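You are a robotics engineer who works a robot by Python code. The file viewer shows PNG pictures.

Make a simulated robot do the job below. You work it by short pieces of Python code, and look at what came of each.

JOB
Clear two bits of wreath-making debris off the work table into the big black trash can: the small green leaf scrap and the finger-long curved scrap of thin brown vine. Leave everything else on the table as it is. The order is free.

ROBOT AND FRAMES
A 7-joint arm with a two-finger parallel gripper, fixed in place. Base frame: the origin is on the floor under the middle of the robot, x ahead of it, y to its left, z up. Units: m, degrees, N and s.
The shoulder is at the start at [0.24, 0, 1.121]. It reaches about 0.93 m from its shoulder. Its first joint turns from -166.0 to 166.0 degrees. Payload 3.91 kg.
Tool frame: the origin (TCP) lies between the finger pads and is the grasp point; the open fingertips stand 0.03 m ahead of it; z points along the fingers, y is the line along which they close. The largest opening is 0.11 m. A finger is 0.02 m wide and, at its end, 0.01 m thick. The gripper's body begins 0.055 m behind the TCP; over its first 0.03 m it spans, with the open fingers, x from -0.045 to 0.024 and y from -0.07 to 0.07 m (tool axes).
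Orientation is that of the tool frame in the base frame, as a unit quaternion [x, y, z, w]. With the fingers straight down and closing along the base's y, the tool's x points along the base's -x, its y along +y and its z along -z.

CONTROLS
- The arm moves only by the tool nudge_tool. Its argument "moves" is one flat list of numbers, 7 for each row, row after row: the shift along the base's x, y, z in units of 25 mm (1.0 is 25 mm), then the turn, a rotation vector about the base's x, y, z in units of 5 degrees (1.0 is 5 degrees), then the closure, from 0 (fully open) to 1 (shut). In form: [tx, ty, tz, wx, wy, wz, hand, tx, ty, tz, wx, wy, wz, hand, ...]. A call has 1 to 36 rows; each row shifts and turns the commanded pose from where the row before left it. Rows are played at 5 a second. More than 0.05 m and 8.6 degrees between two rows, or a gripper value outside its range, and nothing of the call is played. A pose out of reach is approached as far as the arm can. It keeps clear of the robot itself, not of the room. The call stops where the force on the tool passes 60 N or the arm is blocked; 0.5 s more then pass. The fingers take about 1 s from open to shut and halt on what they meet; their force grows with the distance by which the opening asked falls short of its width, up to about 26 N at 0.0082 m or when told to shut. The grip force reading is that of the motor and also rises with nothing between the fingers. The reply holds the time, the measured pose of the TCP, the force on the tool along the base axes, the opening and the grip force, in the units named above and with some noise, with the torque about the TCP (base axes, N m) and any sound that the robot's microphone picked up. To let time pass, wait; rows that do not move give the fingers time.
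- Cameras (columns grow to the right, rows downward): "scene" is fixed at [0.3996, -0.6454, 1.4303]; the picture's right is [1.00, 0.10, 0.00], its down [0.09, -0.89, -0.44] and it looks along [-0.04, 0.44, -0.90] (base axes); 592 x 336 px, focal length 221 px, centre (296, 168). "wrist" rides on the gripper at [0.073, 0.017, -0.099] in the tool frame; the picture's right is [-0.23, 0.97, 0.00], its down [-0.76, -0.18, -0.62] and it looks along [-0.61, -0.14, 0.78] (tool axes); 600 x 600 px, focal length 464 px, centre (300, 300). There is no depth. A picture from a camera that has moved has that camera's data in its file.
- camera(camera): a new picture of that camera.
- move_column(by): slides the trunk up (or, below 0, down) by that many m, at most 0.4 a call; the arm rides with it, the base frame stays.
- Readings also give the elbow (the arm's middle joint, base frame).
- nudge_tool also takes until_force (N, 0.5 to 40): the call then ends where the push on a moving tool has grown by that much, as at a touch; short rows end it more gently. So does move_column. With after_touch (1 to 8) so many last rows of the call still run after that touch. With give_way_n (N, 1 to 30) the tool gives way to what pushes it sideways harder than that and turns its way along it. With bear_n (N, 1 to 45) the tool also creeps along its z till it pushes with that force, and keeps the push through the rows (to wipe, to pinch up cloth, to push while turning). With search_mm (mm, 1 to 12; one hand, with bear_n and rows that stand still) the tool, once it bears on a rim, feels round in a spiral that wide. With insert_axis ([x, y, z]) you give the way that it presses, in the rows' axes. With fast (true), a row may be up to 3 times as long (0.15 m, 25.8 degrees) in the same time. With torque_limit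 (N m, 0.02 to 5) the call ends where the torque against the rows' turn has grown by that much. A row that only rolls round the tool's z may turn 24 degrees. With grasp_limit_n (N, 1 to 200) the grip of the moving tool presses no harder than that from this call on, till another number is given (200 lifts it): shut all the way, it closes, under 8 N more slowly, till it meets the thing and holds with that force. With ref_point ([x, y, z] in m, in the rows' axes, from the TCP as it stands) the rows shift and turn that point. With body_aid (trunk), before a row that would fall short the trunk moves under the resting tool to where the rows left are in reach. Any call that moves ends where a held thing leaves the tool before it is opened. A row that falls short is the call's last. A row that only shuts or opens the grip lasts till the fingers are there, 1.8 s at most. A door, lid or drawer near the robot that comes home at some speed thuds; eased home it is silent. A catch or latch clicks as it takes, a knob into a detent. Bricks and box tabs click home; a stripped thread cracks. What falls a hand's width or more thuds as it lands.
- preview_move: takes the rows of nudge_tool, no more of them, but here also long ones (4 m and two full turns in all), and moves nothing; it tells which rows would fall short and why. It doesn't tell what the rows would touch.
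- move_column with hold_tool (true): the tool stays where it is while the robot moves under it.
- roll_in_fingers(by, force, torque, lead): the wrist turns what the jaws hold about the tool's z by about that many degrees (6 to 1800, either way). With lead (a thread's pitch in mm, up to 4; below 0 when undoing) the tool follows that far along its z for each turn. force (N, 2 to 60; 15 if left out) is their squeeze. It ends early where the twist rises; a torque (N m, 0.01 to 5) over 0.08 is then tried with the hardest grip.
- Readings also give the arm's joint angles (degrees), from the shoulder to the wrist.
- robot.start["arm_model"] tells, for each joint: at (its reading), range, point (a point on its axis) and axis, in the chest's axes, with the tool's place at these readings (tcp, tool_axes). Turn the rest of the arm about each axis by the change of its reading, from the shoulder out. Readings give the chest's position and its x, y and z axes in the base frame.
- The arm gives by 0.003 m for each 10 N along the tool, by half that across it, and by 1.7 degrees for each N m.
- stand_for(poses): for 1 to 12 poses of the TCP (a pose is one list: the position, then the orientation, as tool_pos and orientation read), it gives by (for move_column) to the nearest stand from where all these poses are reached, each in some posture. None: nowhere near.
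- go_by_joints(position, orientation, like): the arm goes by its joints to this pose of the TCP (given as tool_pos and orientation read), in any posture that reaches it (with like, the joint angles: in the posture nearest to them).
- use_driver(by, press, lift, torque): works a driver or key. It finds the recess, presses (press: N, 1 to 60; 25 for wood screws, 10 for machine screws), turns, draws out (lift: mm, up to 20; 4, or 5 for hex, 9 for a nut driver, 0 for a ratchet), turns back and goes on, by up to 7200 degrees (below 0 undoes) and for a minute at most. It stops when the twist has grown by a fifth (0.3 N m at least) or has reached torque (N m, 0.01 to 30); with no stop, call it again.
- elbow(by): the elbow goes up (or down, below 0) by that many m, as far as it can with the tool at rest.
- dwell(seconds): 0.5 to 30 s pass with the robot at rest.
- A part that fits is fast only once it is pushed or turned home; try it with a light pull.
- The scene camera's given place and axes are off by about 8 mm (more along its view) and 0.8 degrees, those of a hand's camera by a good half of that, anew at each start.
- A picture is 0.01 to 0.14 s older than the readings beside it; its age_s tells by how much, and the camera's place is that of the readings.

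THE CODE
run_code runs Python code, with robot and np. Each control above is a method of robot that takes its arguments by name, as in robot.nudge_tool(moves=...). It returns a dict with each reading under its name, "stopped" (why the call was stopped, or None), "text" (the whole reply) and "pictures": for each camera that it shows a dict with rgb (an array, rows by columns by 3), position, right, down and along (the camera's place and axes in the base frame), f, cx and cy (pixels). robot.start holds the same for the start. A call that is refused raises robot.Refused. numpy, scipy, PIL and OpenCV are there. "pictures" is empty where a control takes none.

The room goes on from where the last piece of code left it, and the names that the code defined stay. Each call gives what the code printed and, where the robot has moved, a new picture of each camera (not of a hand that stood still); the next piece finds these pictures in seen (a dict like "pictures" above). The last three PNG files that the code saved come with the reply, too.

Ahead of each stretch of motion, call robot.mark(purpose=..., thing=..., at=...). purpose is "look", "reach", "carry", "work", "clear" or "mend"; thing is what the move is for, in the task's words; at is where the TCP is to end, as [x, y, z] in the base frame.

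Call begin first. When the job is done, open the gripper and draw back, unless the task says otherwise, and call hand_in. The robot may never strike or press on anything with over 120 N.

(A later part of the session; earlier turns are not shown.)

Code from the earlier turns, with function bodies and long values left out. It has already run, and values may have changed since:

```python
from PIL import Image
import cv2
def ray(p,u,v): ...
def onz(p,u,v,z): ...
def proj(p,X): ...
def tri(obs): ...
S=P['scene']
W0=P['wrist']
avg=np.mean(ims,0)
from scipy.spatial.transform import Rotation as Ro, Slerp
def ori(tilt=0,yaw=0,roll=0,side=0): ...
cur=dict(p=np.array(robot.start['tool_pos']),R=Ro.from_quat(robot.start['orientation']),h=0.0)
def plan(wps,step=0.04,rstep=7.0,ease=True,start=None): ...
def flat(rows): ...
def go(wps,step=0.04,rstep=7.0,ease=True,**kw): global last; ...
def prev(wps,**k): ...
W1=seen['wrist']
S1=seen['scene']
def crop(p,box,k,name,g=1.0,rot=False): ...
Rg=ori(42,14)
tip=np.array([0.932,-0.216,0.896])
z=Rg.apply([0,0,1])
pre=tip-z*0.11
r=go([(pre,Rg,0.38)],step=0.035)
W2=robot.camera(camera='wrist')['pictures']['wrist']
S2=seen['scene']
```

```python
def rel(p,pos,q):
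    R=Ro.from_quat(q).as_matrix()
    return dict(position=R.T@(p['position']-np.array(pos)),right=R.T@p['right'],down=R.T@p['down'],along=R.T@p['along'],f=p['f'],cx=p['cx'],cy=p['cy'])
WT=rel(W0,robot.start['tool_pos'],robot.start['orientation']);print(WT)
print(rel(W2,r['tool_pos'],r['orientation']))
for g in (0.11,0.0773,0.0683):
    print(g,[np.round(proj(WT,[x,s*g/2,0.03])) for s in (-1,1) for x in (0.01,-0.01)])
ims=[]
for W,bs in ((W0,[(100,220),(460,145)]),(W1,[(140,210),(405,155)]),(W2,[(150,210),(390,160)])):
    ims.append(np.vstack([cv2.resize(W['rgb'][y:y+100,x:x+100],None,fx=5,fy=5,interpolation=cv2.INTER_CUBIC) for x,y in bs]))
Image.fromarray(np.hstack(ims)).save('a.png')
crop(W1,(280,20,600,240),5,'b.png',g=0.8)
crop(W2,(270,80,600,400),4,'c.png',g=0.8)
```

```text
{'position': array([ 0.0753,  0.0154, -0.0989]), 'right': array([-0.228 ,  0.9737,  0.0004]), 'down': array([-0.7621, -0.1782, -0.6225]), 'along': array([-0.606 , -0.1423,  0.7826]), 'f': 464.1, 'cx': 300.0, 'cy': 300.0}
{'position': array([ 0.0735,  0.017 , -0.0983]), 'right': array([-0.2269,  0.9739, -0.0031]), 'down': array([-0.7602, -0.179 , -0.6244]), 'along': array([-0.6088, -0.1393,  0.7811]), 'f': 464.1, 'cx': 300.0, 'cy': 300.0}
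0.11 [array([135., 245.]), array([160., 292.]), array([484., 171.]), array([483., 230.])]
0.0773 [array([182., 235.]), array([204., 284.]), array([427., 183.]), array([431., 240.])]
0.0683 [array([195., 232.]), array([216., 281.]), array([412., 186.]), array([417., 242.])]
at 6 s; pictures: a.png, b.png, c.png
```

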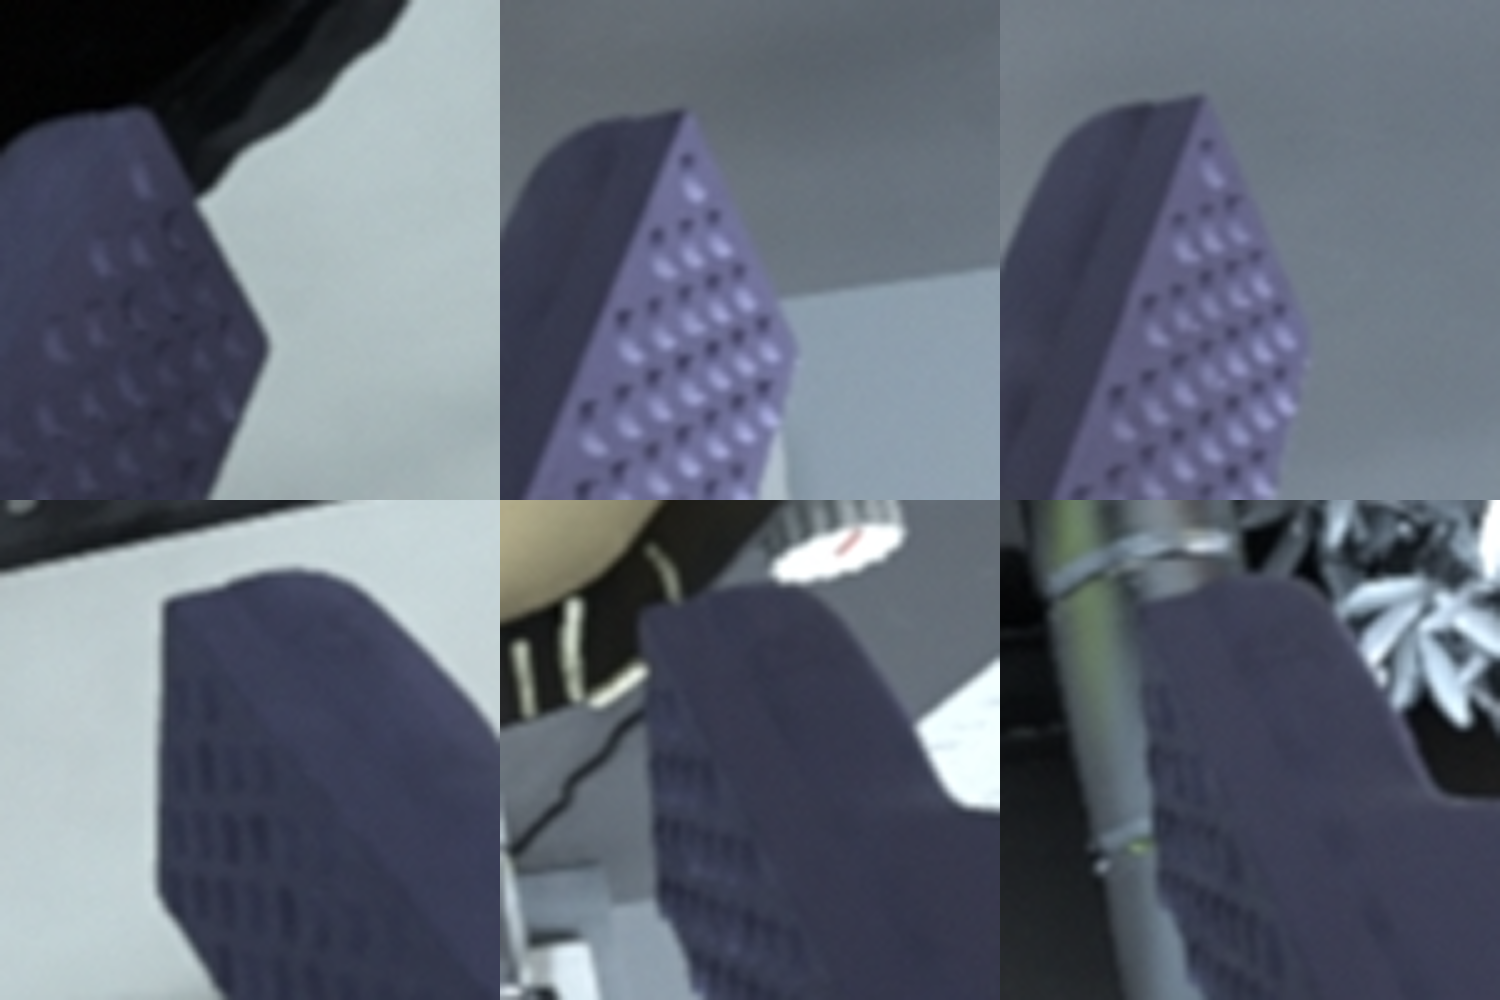

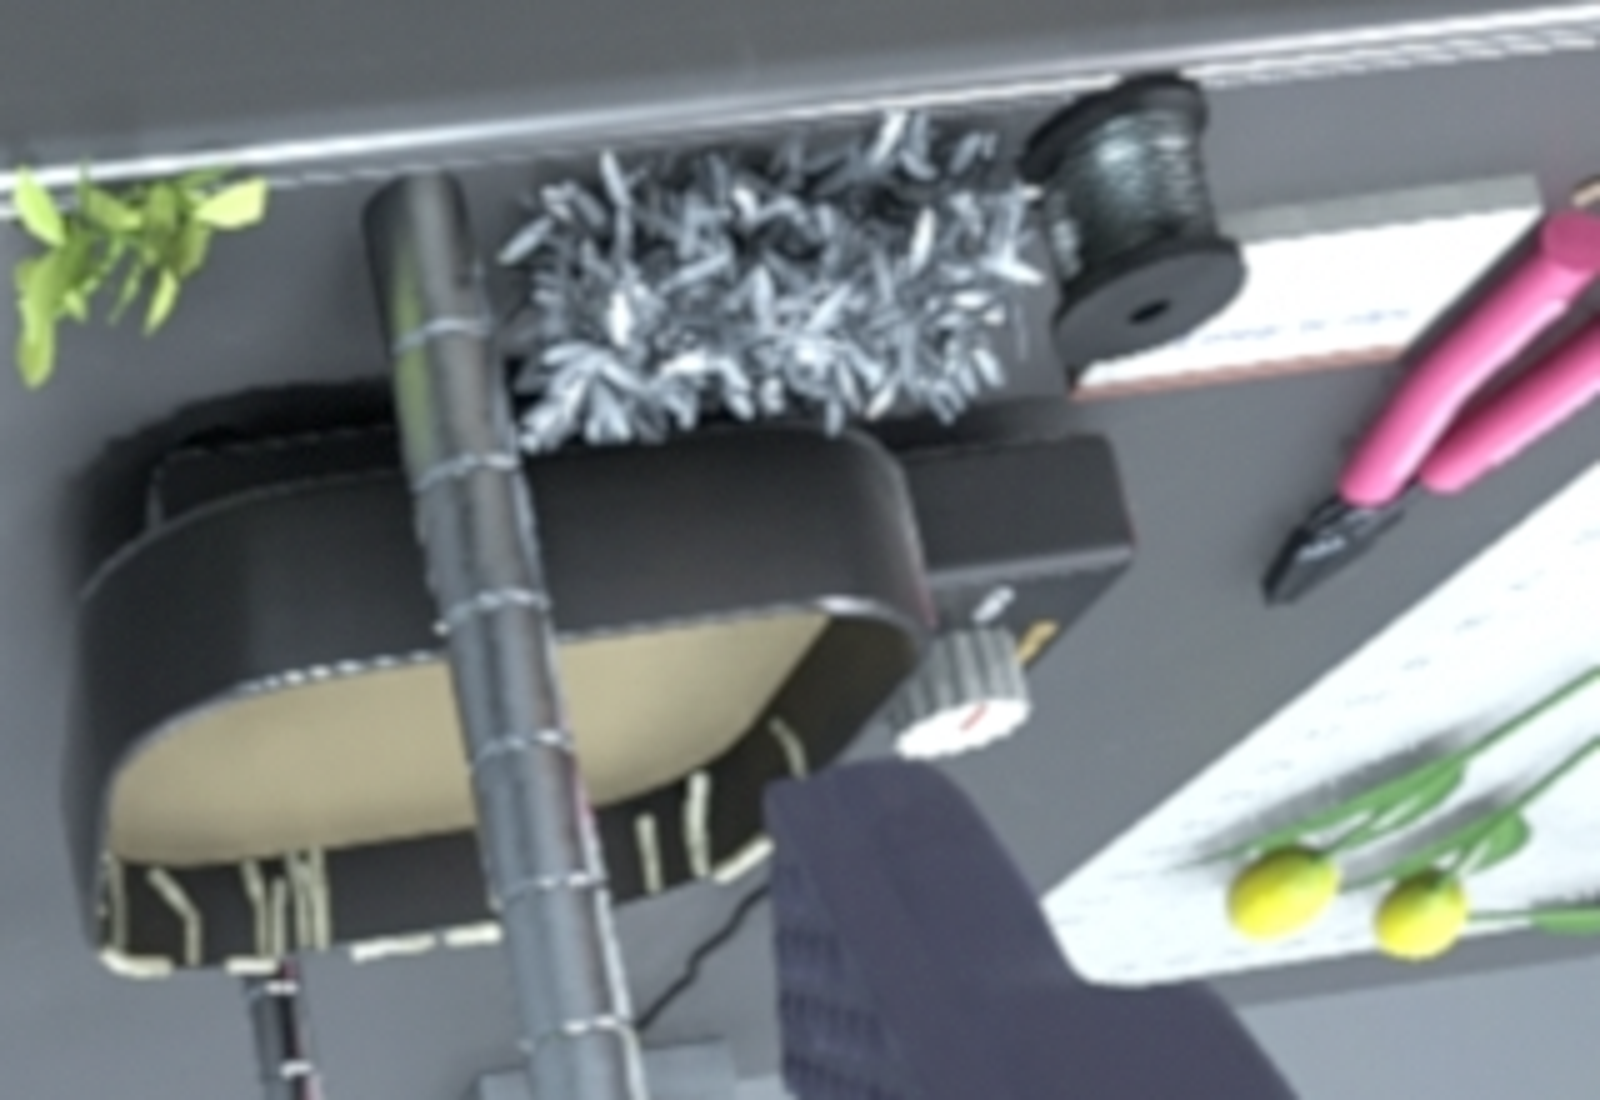

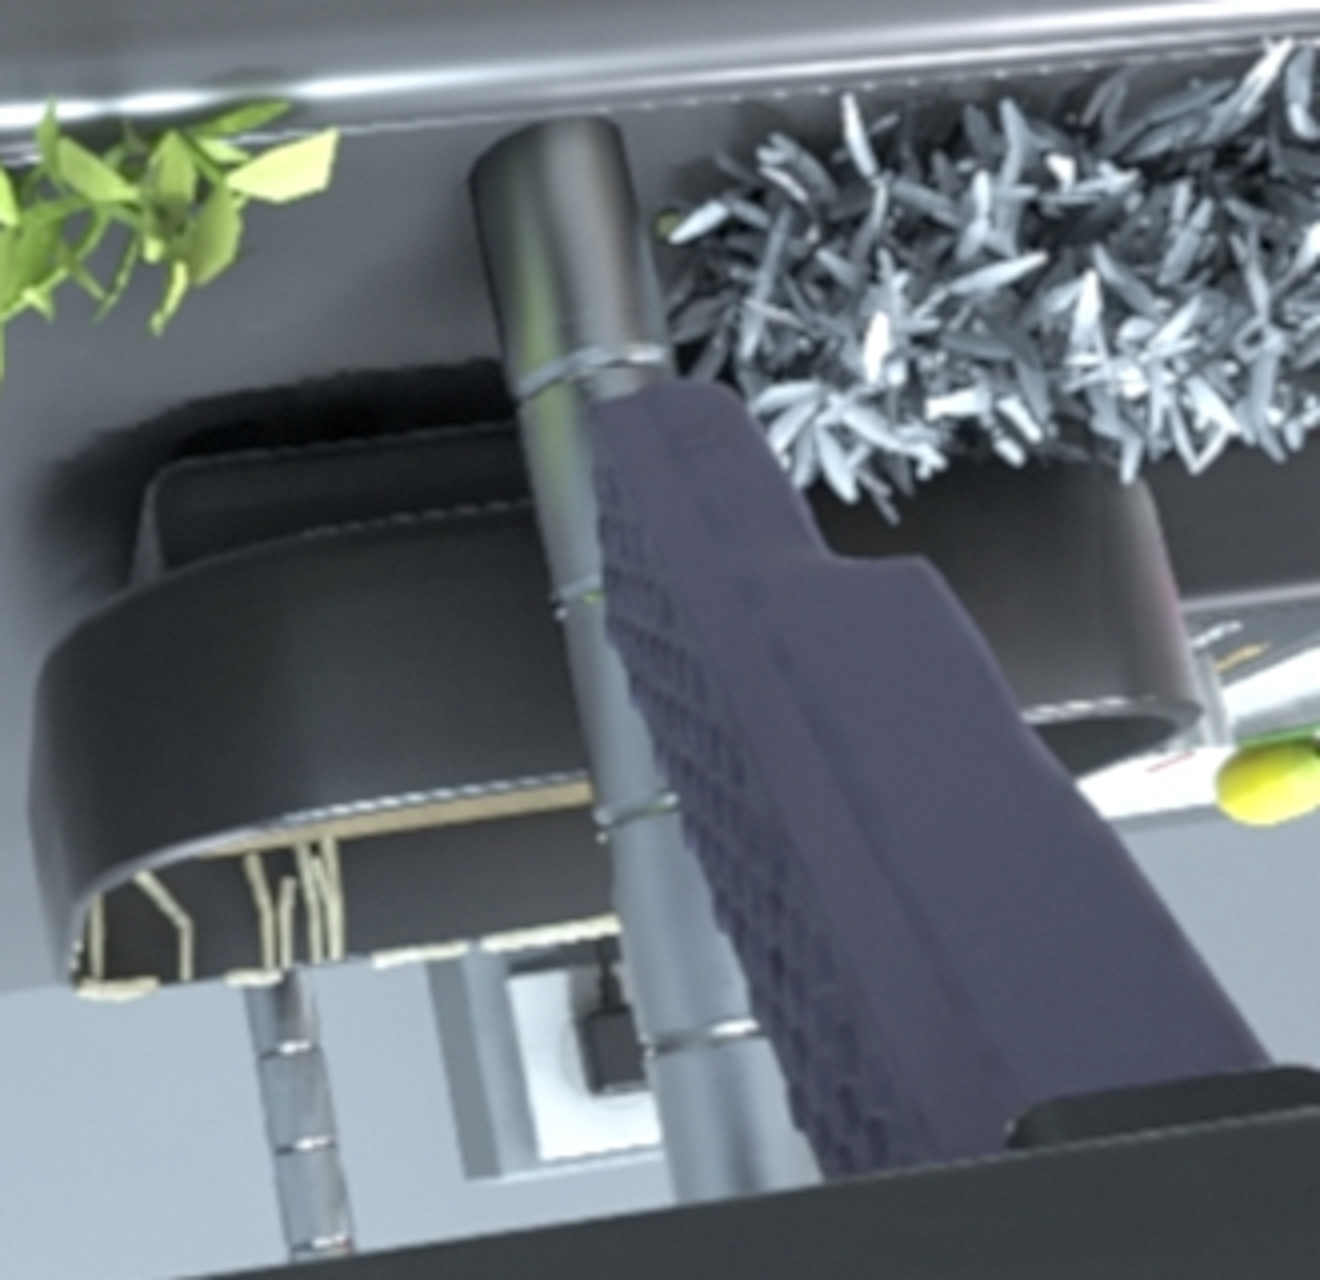

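```python
from scipy.optimize import least_squares
cams=dict(S=S,W0=W0,W1=W1,W2=W2)
F=dict(
 At=dict(W1=(284.4,53.1),W2=(257.2,107)),Ab=dict(W1=(292.3,69),W2=(273.7,136)),
 Bt=dict(W1=(333.1,55.6),W2=(354.5,112.2)),Bb=dict(W1=(319,63.1),W2=(326.7,125.5)),
 tall=dict(W1=(286.6,97.8),W2=(262,187.2),S=(497.8,139.5)),Ct=dict(W1=(309.6,86.9),W2=(309.5,163.7),S=(492.7,132.4)),
 Dt=dict(W1=(297.1,51.9),W2=(283,104.5)),Et=dict(W1=(326.9,53.1),W2=(343,106)),
 Ac=dict(W1=(288,61),W2=(264,122),S=(486,139.8)),Bc=dict(W1=(327,61),W2=(342,122),S=(484.6,129)),
 t1=dict(W1=(401.4,50.4),W2=(482,103.8)),t2=dict(W1=(380,72.6),W2=(437.5,140)),t3=dict(W1=(460,42.6),W2=(590.8,90.5)),t4=dict(W1=(404.4,83),W2=(489,165.5)),
 lamp=dict(W1=(487.6,148.4),W2=(580.8,244.3),S=(523.6,75.3)),red=dict(W1=(474.8,163.4),W2=(562.8,270.5)),
 drip=dict(W1=(318.2,202.4),W2=(316.5,310.5)),r1=dict(W1=(358.6,89.4),W2=(399.5,179)),r4=dict(W1=(374,172),W2=(430.8,343)),
 footL=dict(W1=(352.6,63),W2=(387.6,124.5)),
 spool=dict(W1=(509.8,82),S=(485.3,81.4)),knob=dict(W1=(472.4,165.6),S=(532.6,75)),nb1=dict(W1=(588,61.6),S=(480.3,66.8)),nb2=dict(W1=(494.4,99.6),S=(500.8,83.8)),
 plier=dict(W1=(534.4,140),S=(528.8,62.3)),leg=dict(W0=(291,257),S=(390,259)),mat=dict(W0=(379,177),S=(356,207)))
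def fix(p,e):
    M=np.array([p['right'],p['down'],p['along']]).T
    M2=M@Ro.from_rotvec(e[3:6]).as_matrix()
    q=dict(p);q.update(position=p['position']+M@e[:3],right=M2[:,0],down=M2[:,1],along=M2[:,2]);return q
WT=dict(WT);WT['position']=np.array([0.0735,0.017,-0.0988])
fing=[(0.11,[(129,242),(154,289),(493,165.5),(491.5,222.5)]),(0.0773,[(177.7,232),(199.7,279.5),(433,177),(436,234)]),(0.0683,[(191,229),(212,277),(418,180.5),(421.5,237)])]
def bundle(F,cams):
    names=list(F);X0=np.array([tri([(cams[c],*uv) for c,uv in F[n].items()])[0] for n in names])
    def res(x):
        es,ew,fg=x[:6],x[6:12],x[12:15];X=x[15:].reshape(-1,3)
        C={c:fix(p,es if c[0]=='S' else ew) for c,p in cams.items()}
        o=[es[:3]/[0.006,0.006,0.01],es[3:]/np.radians(0.6),ew[:3]/[0.003,0.003,0.005],ew[3:]/np.radians(0.35),fg/0.0015]
        for n,Xi in zip(names,X):
            for c,uv in F[n].items(): o.append((proj(C[c],Xi)-uv)/(0.6 if c[0]=='S' else 1.0))
            if n in('leg','mat'): o.append([(Xi[2]-0.004)/0.005])
        w=fix(WT,ew)
        for g,uv in fing:
            pts=[[sx*(0.01+fg[0]),s*(g/2+fg[1]),0.03+fg[2]] for s in(-1,1) for sx in(1,-1)]
            for a,b in zip(pts,uv): o.append((proj(w,a)-b)/1.5)
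        return np.concatenate(o)
    s=least_squares(res,np.concatenate([np.zeros(15),X0.ravel()]),loss='soft_l1',x_scale=0.01)
    print('cost',s.cost,'es',s.x[:3],np.degrees(s.x[3:6]),'ew',s.x[6:9],np.degrees(s.x[9:12]),s.x[12:15])
    X=dict(zip(names,s.x[15:].reshape(-1,3)))
    return s.x[:6],s.x[6:12],X,dict(zip(names,X0))
es,ew,X,X0=bundle(F,cams)
for n in X: print(n,X[n],X0[n])
```

```text
cost 16.690993060295696 es [ 0.0054 -0.0038 -0.0103] [-0.7896 -0.2402 -0.2462] ew [-0.0005  0.0011  0.003 ] [ 0.4148 -0.5491 -0.1321] [-0.0006  0.0006 -0.0005]
At [ 0.9106 -0.2373  0.8907] [ 0.904  -0.2346  0.8957]
Ab [ 0.9258 -0.2312  0.8955] [ 0.9322 -0.2268  0.8922]
Bt [ 0.9205 -0.1952  0.8914] [ 0.9475 -0.184   0.8746]
Bb [ 0.9249 -0.2074  0.8937] [ 0.9519 -0.1978  0.8774]
tall [ 0.9374 -0.239   0.9133] [ 0.9345 -0.2374  0.9126]
Ct [ 0.9346 -0.2164  0.906 ] [ 0.9265 -0.2154  0.9102]
Dt [ 0.9142 -0.2263  0.8884] [ 0.9249 -0.2212  0.8817]
Et [ 0.9228 -0.1992  0.8865] [ 0.955  -0.1874  0.8659]
Ac [ 0.9208 -0.2347  0.8913] [ 0.9143 -0.2324  0.8943]
Bc [ 0.9229 -0.2007  0.894 ] [ 0.9143 -0.1993  0.8992]
t1 [ 0.9286 -0.1326  0.8888] [ 0.9363 -0.1239  0.8846]
t2 [ 0.9468 -0.1489  0.895 ] [ 0.9583 -0.1397  0.8896]
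t3 [ 0.9266 -0.0799  0.8893] [ 0.9299 -0.072   0.8878]
t4 [ 0.9306 -0.1352  0.9187] [ 0.9373 -0.1271  0.916 ]
lamp [1.0669 0.0009 0.931 ] [1.062  0.0029 0.9342]
red [ 1.061  -0.0221  0.9499] [ 1.0647 -0.0132  0.9518]
drip [ 1.1447 -0.1984  0.9409] [ 1.1508 -0.1924  0.9426]
r1 [ 0.9295 -0.1779  0.9204] [ 0.942  -0.1691  0.9147]
r4 [ 0.9342 -0.1772  0.9941] [ 0.9376 -0.1714  0.995 ]
footL [ 0.94   -0.1746  0.8875] [ 0.9587 -0.1642  0.8768]
spool [ 0.9507 -0.0284  0.919 ] [ 0.9447 -0.0268  0.9228]
knob [ 1.0727 -0.0193  0.948 ] [ 1.067  -0.0171  0.9512]
nb1 [0.9832 0.0785 0.8891] [0.9797 0.0824 0.8921]
nb2 [ 1.0271 -0.0017  0.8931] [1.0227 0.0012 0.8961]
plier [1.1619 0.1217 0.889 ] [1.1604 0.1272 0.8917]
leg [ 0.9553 -0.5061  0.0033] [ 0.9388 -0.4905  0.0415]
mat [ 0.7562 -0.2067  0.0042] [ 0.7453 -0.1997  0.046 ]
at 6 s; pictures: none, as the robot has not moved
```

```python
Rg=ori(42,20); z=Rg.apply([0,0,1])
tip=np.array([0.933,-0.218,0.892]); G=tip-0.03*z; print(G)
robot.mark(purpose='reach',thing='small green leaf scrap',at=list(G))
r=go([(G-0.04*z+[0,0,0.003],Rg,0.44),(G,Rg,0.44)],step=0.012,until_force=3.0)
```

```text
[ 0.9141 -0.2249  0.9143]
clock: 9.8
tool_pos: [0.9114, -0.2255, 0.9161]
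orientation: [-0.16, 0.92, 0.062, 0.352]
ft_force: [0.1, -0.2, 0.5]
ft_torque: [-0.03, -0.02, 0.0]
finger_gap: 0.062
grip_force: 0.1
joint angles: [-10.2, 95.7, 105.2, 76.5, 123.8, 76.3, 85.3]
elbow: [0.6008, 0.0296, 1.1448]
joints allow a turn about the tool's z of: [90.0, -280.0]
trunk travel left (down, up): [-0.636, 0.047]
chest position: [0.139, -0.0006, 1.1203]
chest axes: [[1.0, 0.0, 0.0], [0.0, 1.0, 0.0], [0.0, 0.0, 1.0]]
stopped in row 10: the force on the tool changed by as much as was asked; the commanded pose now lies on the row's line, as far along as the tool got
at 10 s; pictures: scene, wrist
```

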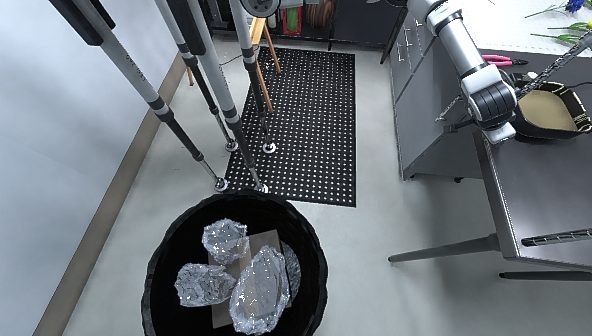

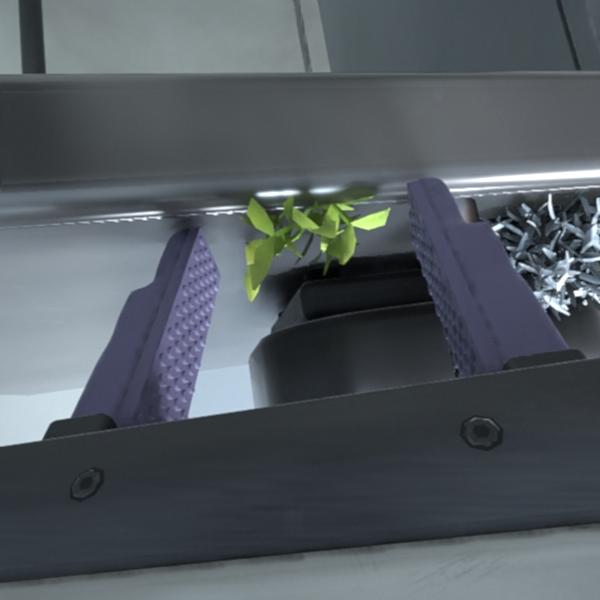

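```python
W3=seen['wrist']
crop(W3,(170,160,490,330),5,'a.png',g=0.9)
```

```text
at 10 s; pictures: a.png
```

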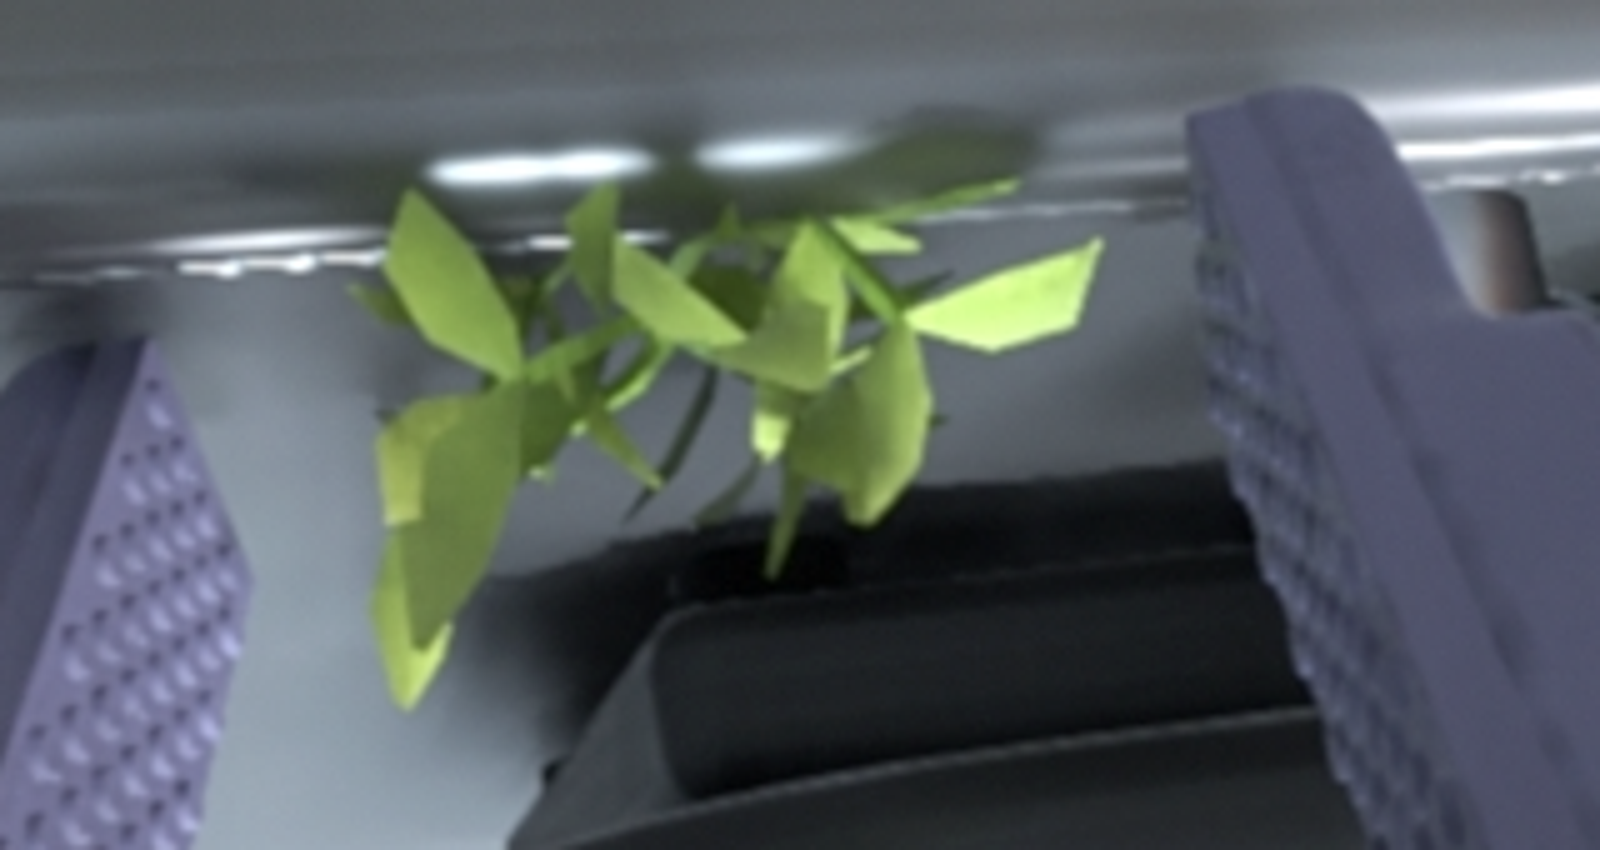

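```python
cams['W3']=W3
for n,(a,b) in dict(At=(412,188),Ab=(515,378),Bt=(1102,238),Bb=(905,317),tall=(407,711),Ct=(770,580),Dt=(612,181),Et=(1020,185)).items(): F[n]['W3']=(170+a/5,160+b/5)
es,ew,X,X0=bundle(F,cams)
Rm=Ro.from_quat(r['orientation']);pm=np.array(r['tool_pos'])
for n in list(X)[:10]+['footL','r1']: print(n,X[n],Rm.inv().apply(X[n]-pm))
for s in(-1,1):
    for sx in (1,-1): print(pm+Rm.apply([sx*0.0095,s*0.031,0.03]))
```

```text
cost 31.36054201949765 es [ 0.0045 -0.0103 -0.0052] [-0.9632 -0.1343  0.0297] ew [-0.0004  0.0005  0.0054] [ 0.449  -0.5467 -0.2216] [-0.0007  0.      0.0002]
At [ 0.9042 -0.2377  0.8955] [ 0.0219 -0.009   0.008 ]
Ab [ 0.9167 -0.232   0.9012] [ 0.0079 -0.0079  0.0129]
Bt [ 0.9145 -0.1979  0.8964] [0.004  0.0249 0.0228]
Bb [ 0.916  -0.2098  0.8998] [0.0038 0.0132 0.0185]
tall [ 0.9322 -0.2389  0.9157] [-0.0109 -0.0196  0.0103]
Ct [ 0.9245 -0.218   0.9119] [-0.0083  0.0026  0.0131]
Dt [ 0.9035 -0.2279  0.8961] [0.0195 0.0004 0.0094]
Et [ 0.9147 -0.2021  0.893 ] [0.0073 0.0208 0.0246]
Ac [ 0.9161 -0.235   0.8946] [ 0.0135 -0.0106  0.0168]
Bc [ 0.9175 -0.2024  0.8976] [0.0023 0.0197 0.0229]
footL [ 0.9407 -0.1749  0.8872] [-0.0139  0.0376  0.0514]
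r1 [ 0.931  -0.1779  0.9195] [-0.028   0.0382  0.0205]
[ 0.9341 -0.2503  0.8874]
[ 0.9474 -0.2455  0.9001]
[ 0.9131 -0.1919  0.8875]
[ 0.9264 -0.1871  0.9002]
at 10 s; pictures: none, as the robot has not moved
```

```python
r=robot.nudge_tool(moves=[0,0,0.02,0,0,0,1, 0,0,0,0,0,0,1],grasp_limit_n=7.0);print(r['text'])
cur.update(p=cur['p']+[0,0,0.0005],h=1.0)
```

```text
clock: 13.2
tool_pos: [0.9113, -0.2255, 0.9161]
orientation: [-0.16, 0.92, 0.062, 0.352]
ft_force: [0.1, -0.1, 0.0]
ft_torque: [0.0, -0.03, -0.02]
finger_gap: 0.0234
grip_force: 6.2
joint angles: [-10.2, 95.7, 105.2, 76.5, 123.8, 76.3, 85.3]
elbow: [0.6008, 0.0296, 1.1448]
joints allow a turn about the tool's z of: [90.0, -280.0]
trunk travel left (down, up): [-0.636, 0.047]
chest position: [0.139, -0.0006, 1.1203]
chest axes: [[1.0, 0.0, 0.0], [0.0, 1.0, 0.0], [0.0, 0.0, 1.0]]
at 13 s; pictures: scene, wrist
```

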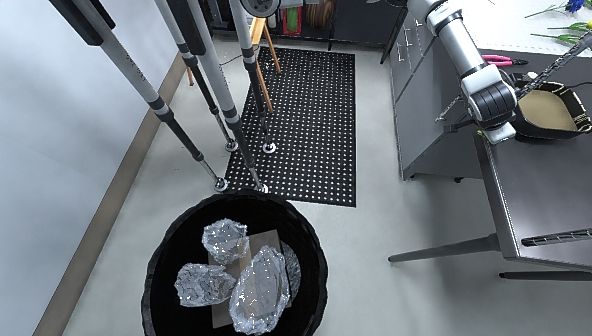

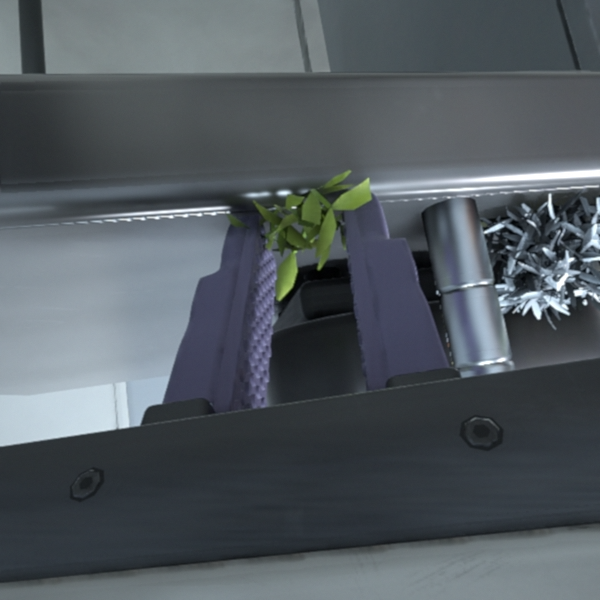

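```python
Sf=fix(S,es);W0f=fix(W0,ew)
so=[(142,305),(147,268),(165,236),(190,208),(215,194),(245,189),(275,195),(300,212),(318,240),(328,272),(325,305),(315,333)]
wo=[(222,120),(203,180),(180,222),(140,257),(60,286),(0,280)]
def rr(x): return [np.linalg.norm(onz(p,u,v,x[2])[:2]-x[:2])-x[3] for p,L in((Sf,so),(W0f,wo)) for u,v in L]
s=least_squares(rr,[0.23,-0.65,0.7,0.27]);print(s.x,np.round(s.fun,3))
print('card',tri([(Sf,276,230),(W0f,174,77)]))
print('foil',tri([(Sf,267,246),(W0f,124,88)]))
can=s.x
crop(S,(130,170,340,336),6,'a.png',g=0.55)
crop(W0,(0,0,260,300),4,'b.png',g=0.55)
for z in(0.4,0.5,0.6): print(z,[onz(Sf,u,v,z) for u,v in[(230,268),(260,238),(270,212),(305,250),(195,240)]])
```

```text
[ 0.2226 -0.661   0.7007  0.2727] [-0.001  0.002 -0.005  0.001  0.003  0.001  0.001 -0.    -0.002  0.005
  0.002 -0.     0.003 -0.003 -0.003 -0.004  0.003 -0.001]
card (array([ 0.3071, -0.492 ,  0.541 ]), [array([ 0.1, -0. ]), array([-0.3, -0.2])])
foil (array([ 0.2926, -0.5544,  0.5743]), [array([ 2.1, -0.9]), array([-5.8, -5. ])])
0.4 [array([ 0.1174, -0.6467,  0.4   ]), array([ 0.2245, -0.5116,  0.4   ]), array([ 0.2517, -0.3893,  0.4   ]), array([ 0.4313, -0.5423,  0.4   ]), array([-0.0661, -0.5493,  0.4   ])]
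0.5 [array([ 0.1449, -0.6459,  0.5   ]), array([ 0.2417, -0.5238,  0.5   ]), array([ 0.2663, -0.4132,  0.5   ]), array([ 0.4286, -0.5515,  0.5   ]), array([-0.0209, -0.5579,  0.5   ])]
0.6 [array([ 0.1724, -0.645 ,  0.6   ]), array([ 0.2589, -0.5359,  0.6   ]), array([ 0.2809, -0.4371,  0.6   ]), array([ 0.426 , -0.5607,  0.6   ]), array([ 0.0243, -0.5664,  0.6   ])]
at 13 s; pictures: a.png, b.png
```

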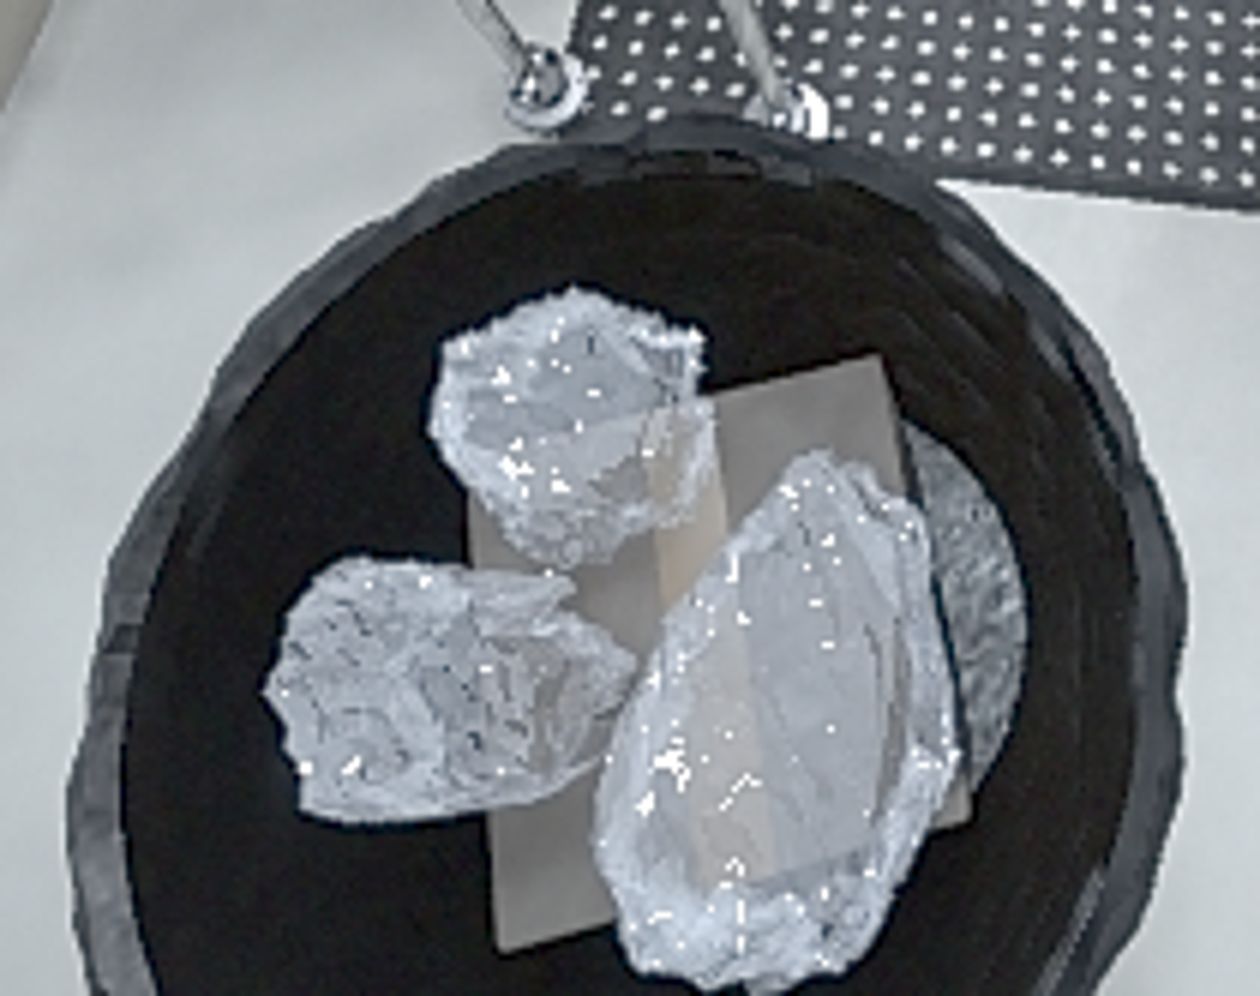

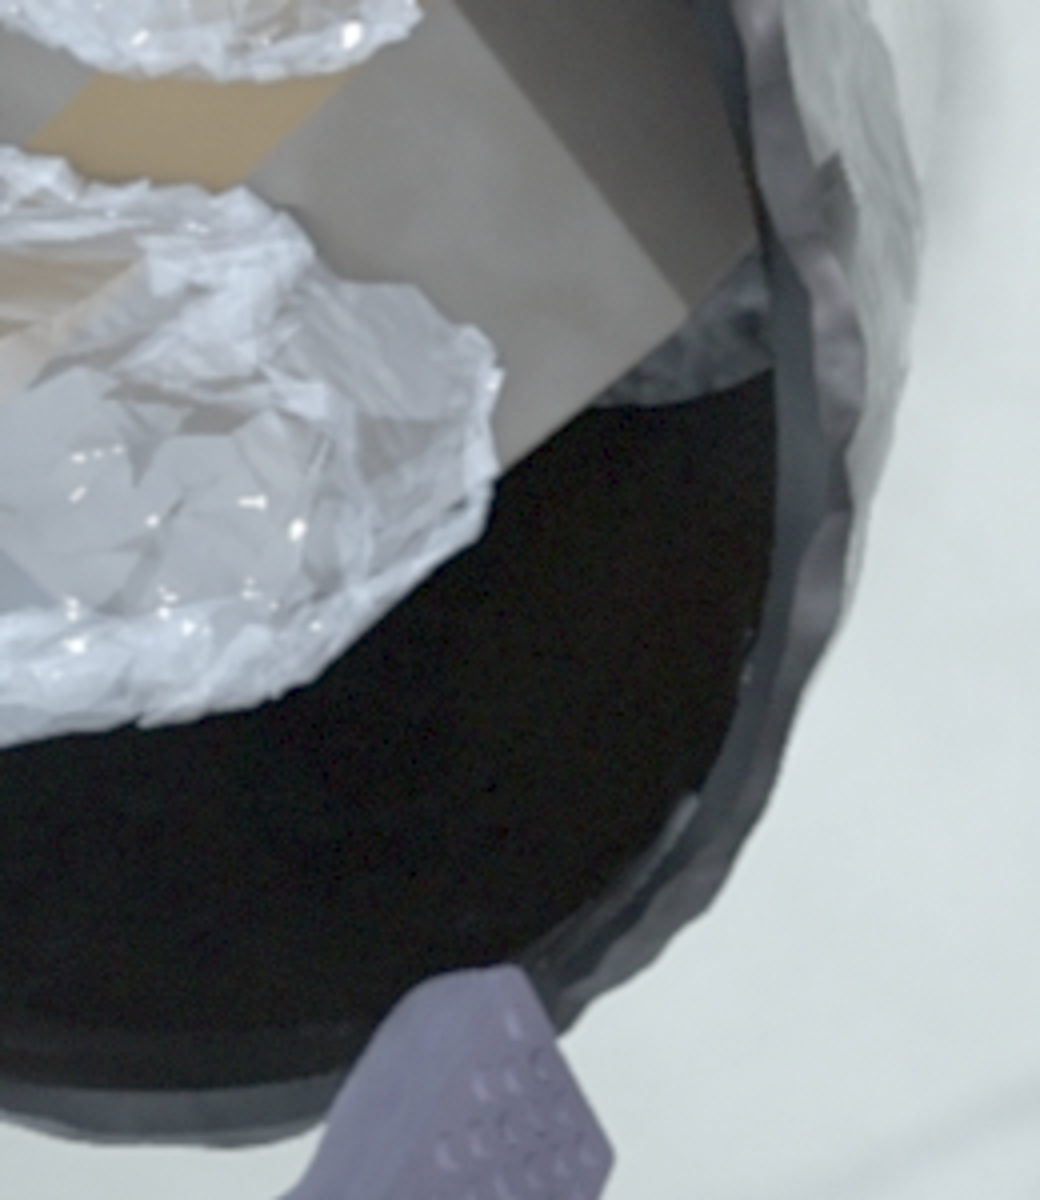

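```python
D=np.array([0.27,-0.525,0.715]);Rd=ori(0,-20)
p0=cur['p'].copy()
up=[(p0+[-0.008,-0.004,0.035],cur['R'],1)]
rest=[(p0+[-0.12,-0.05,0.07],ori(40,16),1),([0.42,-0.47,0.88],ori(10,-12),1),([0.29,-0.52,0.79],Rd,1),(D,Rd,1)]
rows,_=plan(up+rest);t=robot.preview_move(moves=flat(rows))['text'];print(len(rows),t)
if 'every row' in t:
    robot.mark(purpose='carry',thing='small green leaf scrap',at=list(D))
    r=go(up,step=0.012)
    if not r['stopped'] and r['finger_gap']>0.02:
        r=go(rest,step=0.038)
```

```text
23 every row is in reach
clock: 14.7
tool_pos: [0.9022, -0.2287, 0.9519]
orientation: [-0.16, 0.92, 0.062, 0.352]
ft_force: [-0.3, 0.1, -0.6]
ft_torque: [0.04, 0.01, 0.02]
finger_gap: 0.0234
grip_force: 7.1
joint angles: [-10.9, 98.8, 103.3, 78.9, 121.4, 78.8, 85.8]
elbow: [0.5976, 0.0349, 1.1683]
joints allow a turn about the tool's z of: [90.0, -280.0]
trunk travel left (down, up): [-0.636, 0.047]
chest position: [0.139, -0.0006, 1.1203]
chest axes: [[1.0, 0.0, 0.0], [0.0, 1.0, -0.0001], [0.0, 0.0001, 1.0]]
clock: 19.9
tool_pos: [0.2684, -0.5264, 0.714]
orientation: [0.173, 0.985, -0.001, 0.001]
ft_force: [-0.9, 0.2, -0.2]
ft_torque: [0.03, 0.01, 0.01]
finger_gap: 0.0234
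grip_force: 6.6
joint angles: [40.1, 73.9, 103.5, 88.8, 106.4, 76.6, 67.0]
elbow: [0.4812, -0.2478, 1.0111]
joints allow a turn about the tool's z of: [100.0, -270.0]
trunk travel left (down, up): [-0.636, 0.047]
chest position: [0.1411, -0.0009, 1.1192]
chest axes: [[1.0, 0.0, 0.0], [0.0, 1.0, 0.0001], [0.0, -0.0001, 1.0]]
at 20 s; pictures: scene, wrist
```

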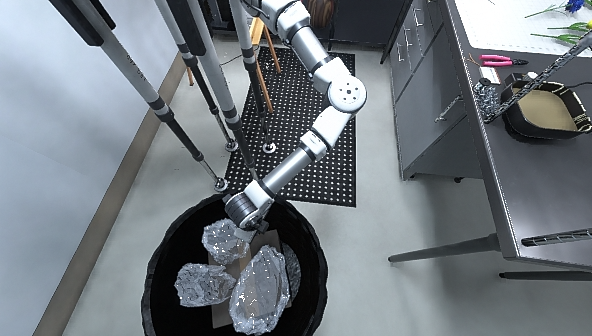

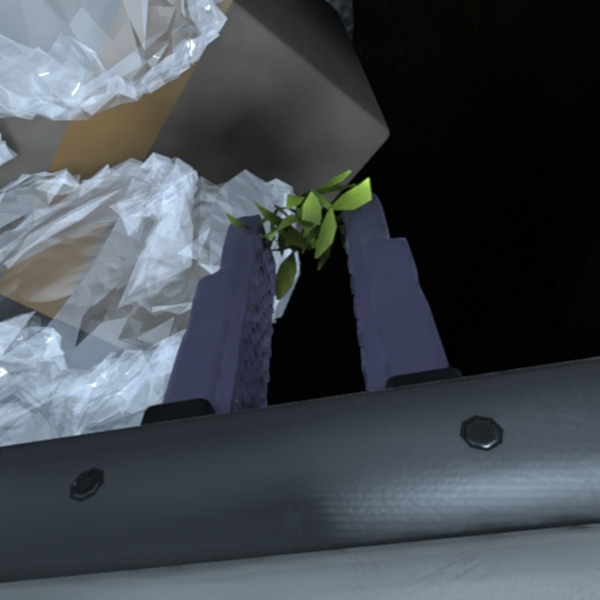

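```python
robot.mark(purpose='clear',thing='small green leaf scrap',at=list(D))
r=robot.nudge_tool(moves=[0,0,0,0,0,0,0.35]);print(r['text']);cur['h']=0.35
```

```text
clock: 20.9
tool_pos: [0.2684, -0.5262, 0.7141]
orientation: [0.173, 0.985, -0.002, 0.001]
ft_force: [0.9, -0.7, -0.1]
mean force: [-0.06, 0.22, 0.0]
ft_torque: [0.0, 0.02, 0.02]
finger_gap: 0.0718
grip_force: 0.0
joint angles: [40.1, 73.9, 103.5, 88.9, 106.5, 76.6, 67.0]
elbow: [0.4812, -0.2458, 1.0137]
joints allow a turn about the tool's z of: [100.0, -270.0]
trunk travel left (down, up): [-0.636, 0.047]
chest position: [0.1411, -0.0008, 1.1192]
chest axes: [[1.0, 0.0, 0.0], [0.0, 1.0, 0.0], [0.0, 0.0, 1.0]]
heard: thud, thud
at 21 s; pictures: scene, wrist
```

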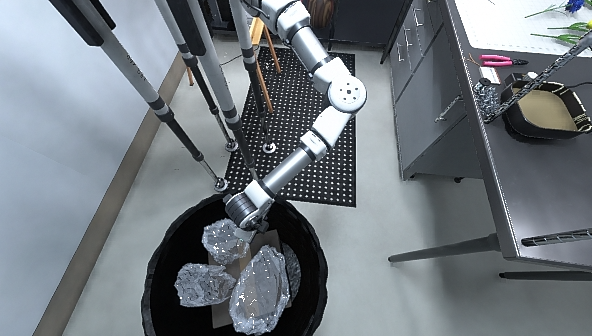

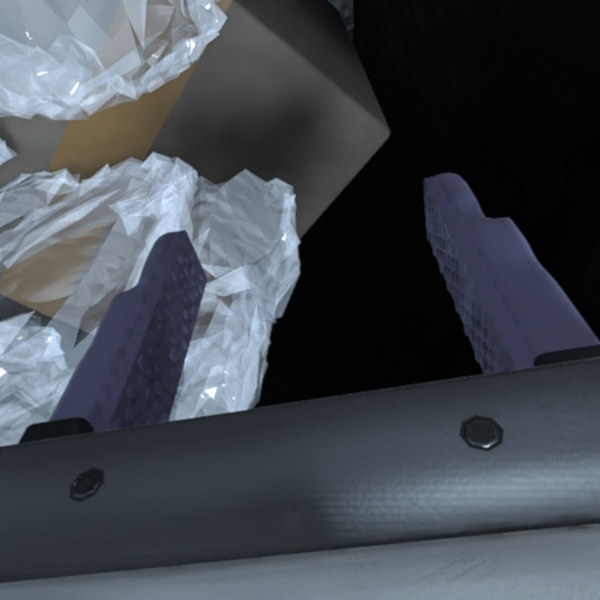

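```python
W4=robot.camera(camera='wrist')['pictures']['wrist'];S4=robot.camera(camera='scene')['pictures']['scene']
print([proj(fix(W4,ew),[0.268,-0.526,z]) for z in(0.54,0.4,0.2)])
crop(W4,(150,0,500,300),3,'a.png',g=0.45)
crop(S4,(120,140,380,336),5,'b.png',g=0.55)
d=np.abs(S4['rgb'].astype(float)-avg).max(2)
Image.fromarray(np.clip(d*4,0,255).astype(np.uint8)).resize((1184,672)).save('c.png')
```

```text
[array([306.1768,  93.3558]), array([306.3426,  45.0775]), array([306.4577,  11.5429])]
at 21 s; pictures: a.png, b.png, c.png
```

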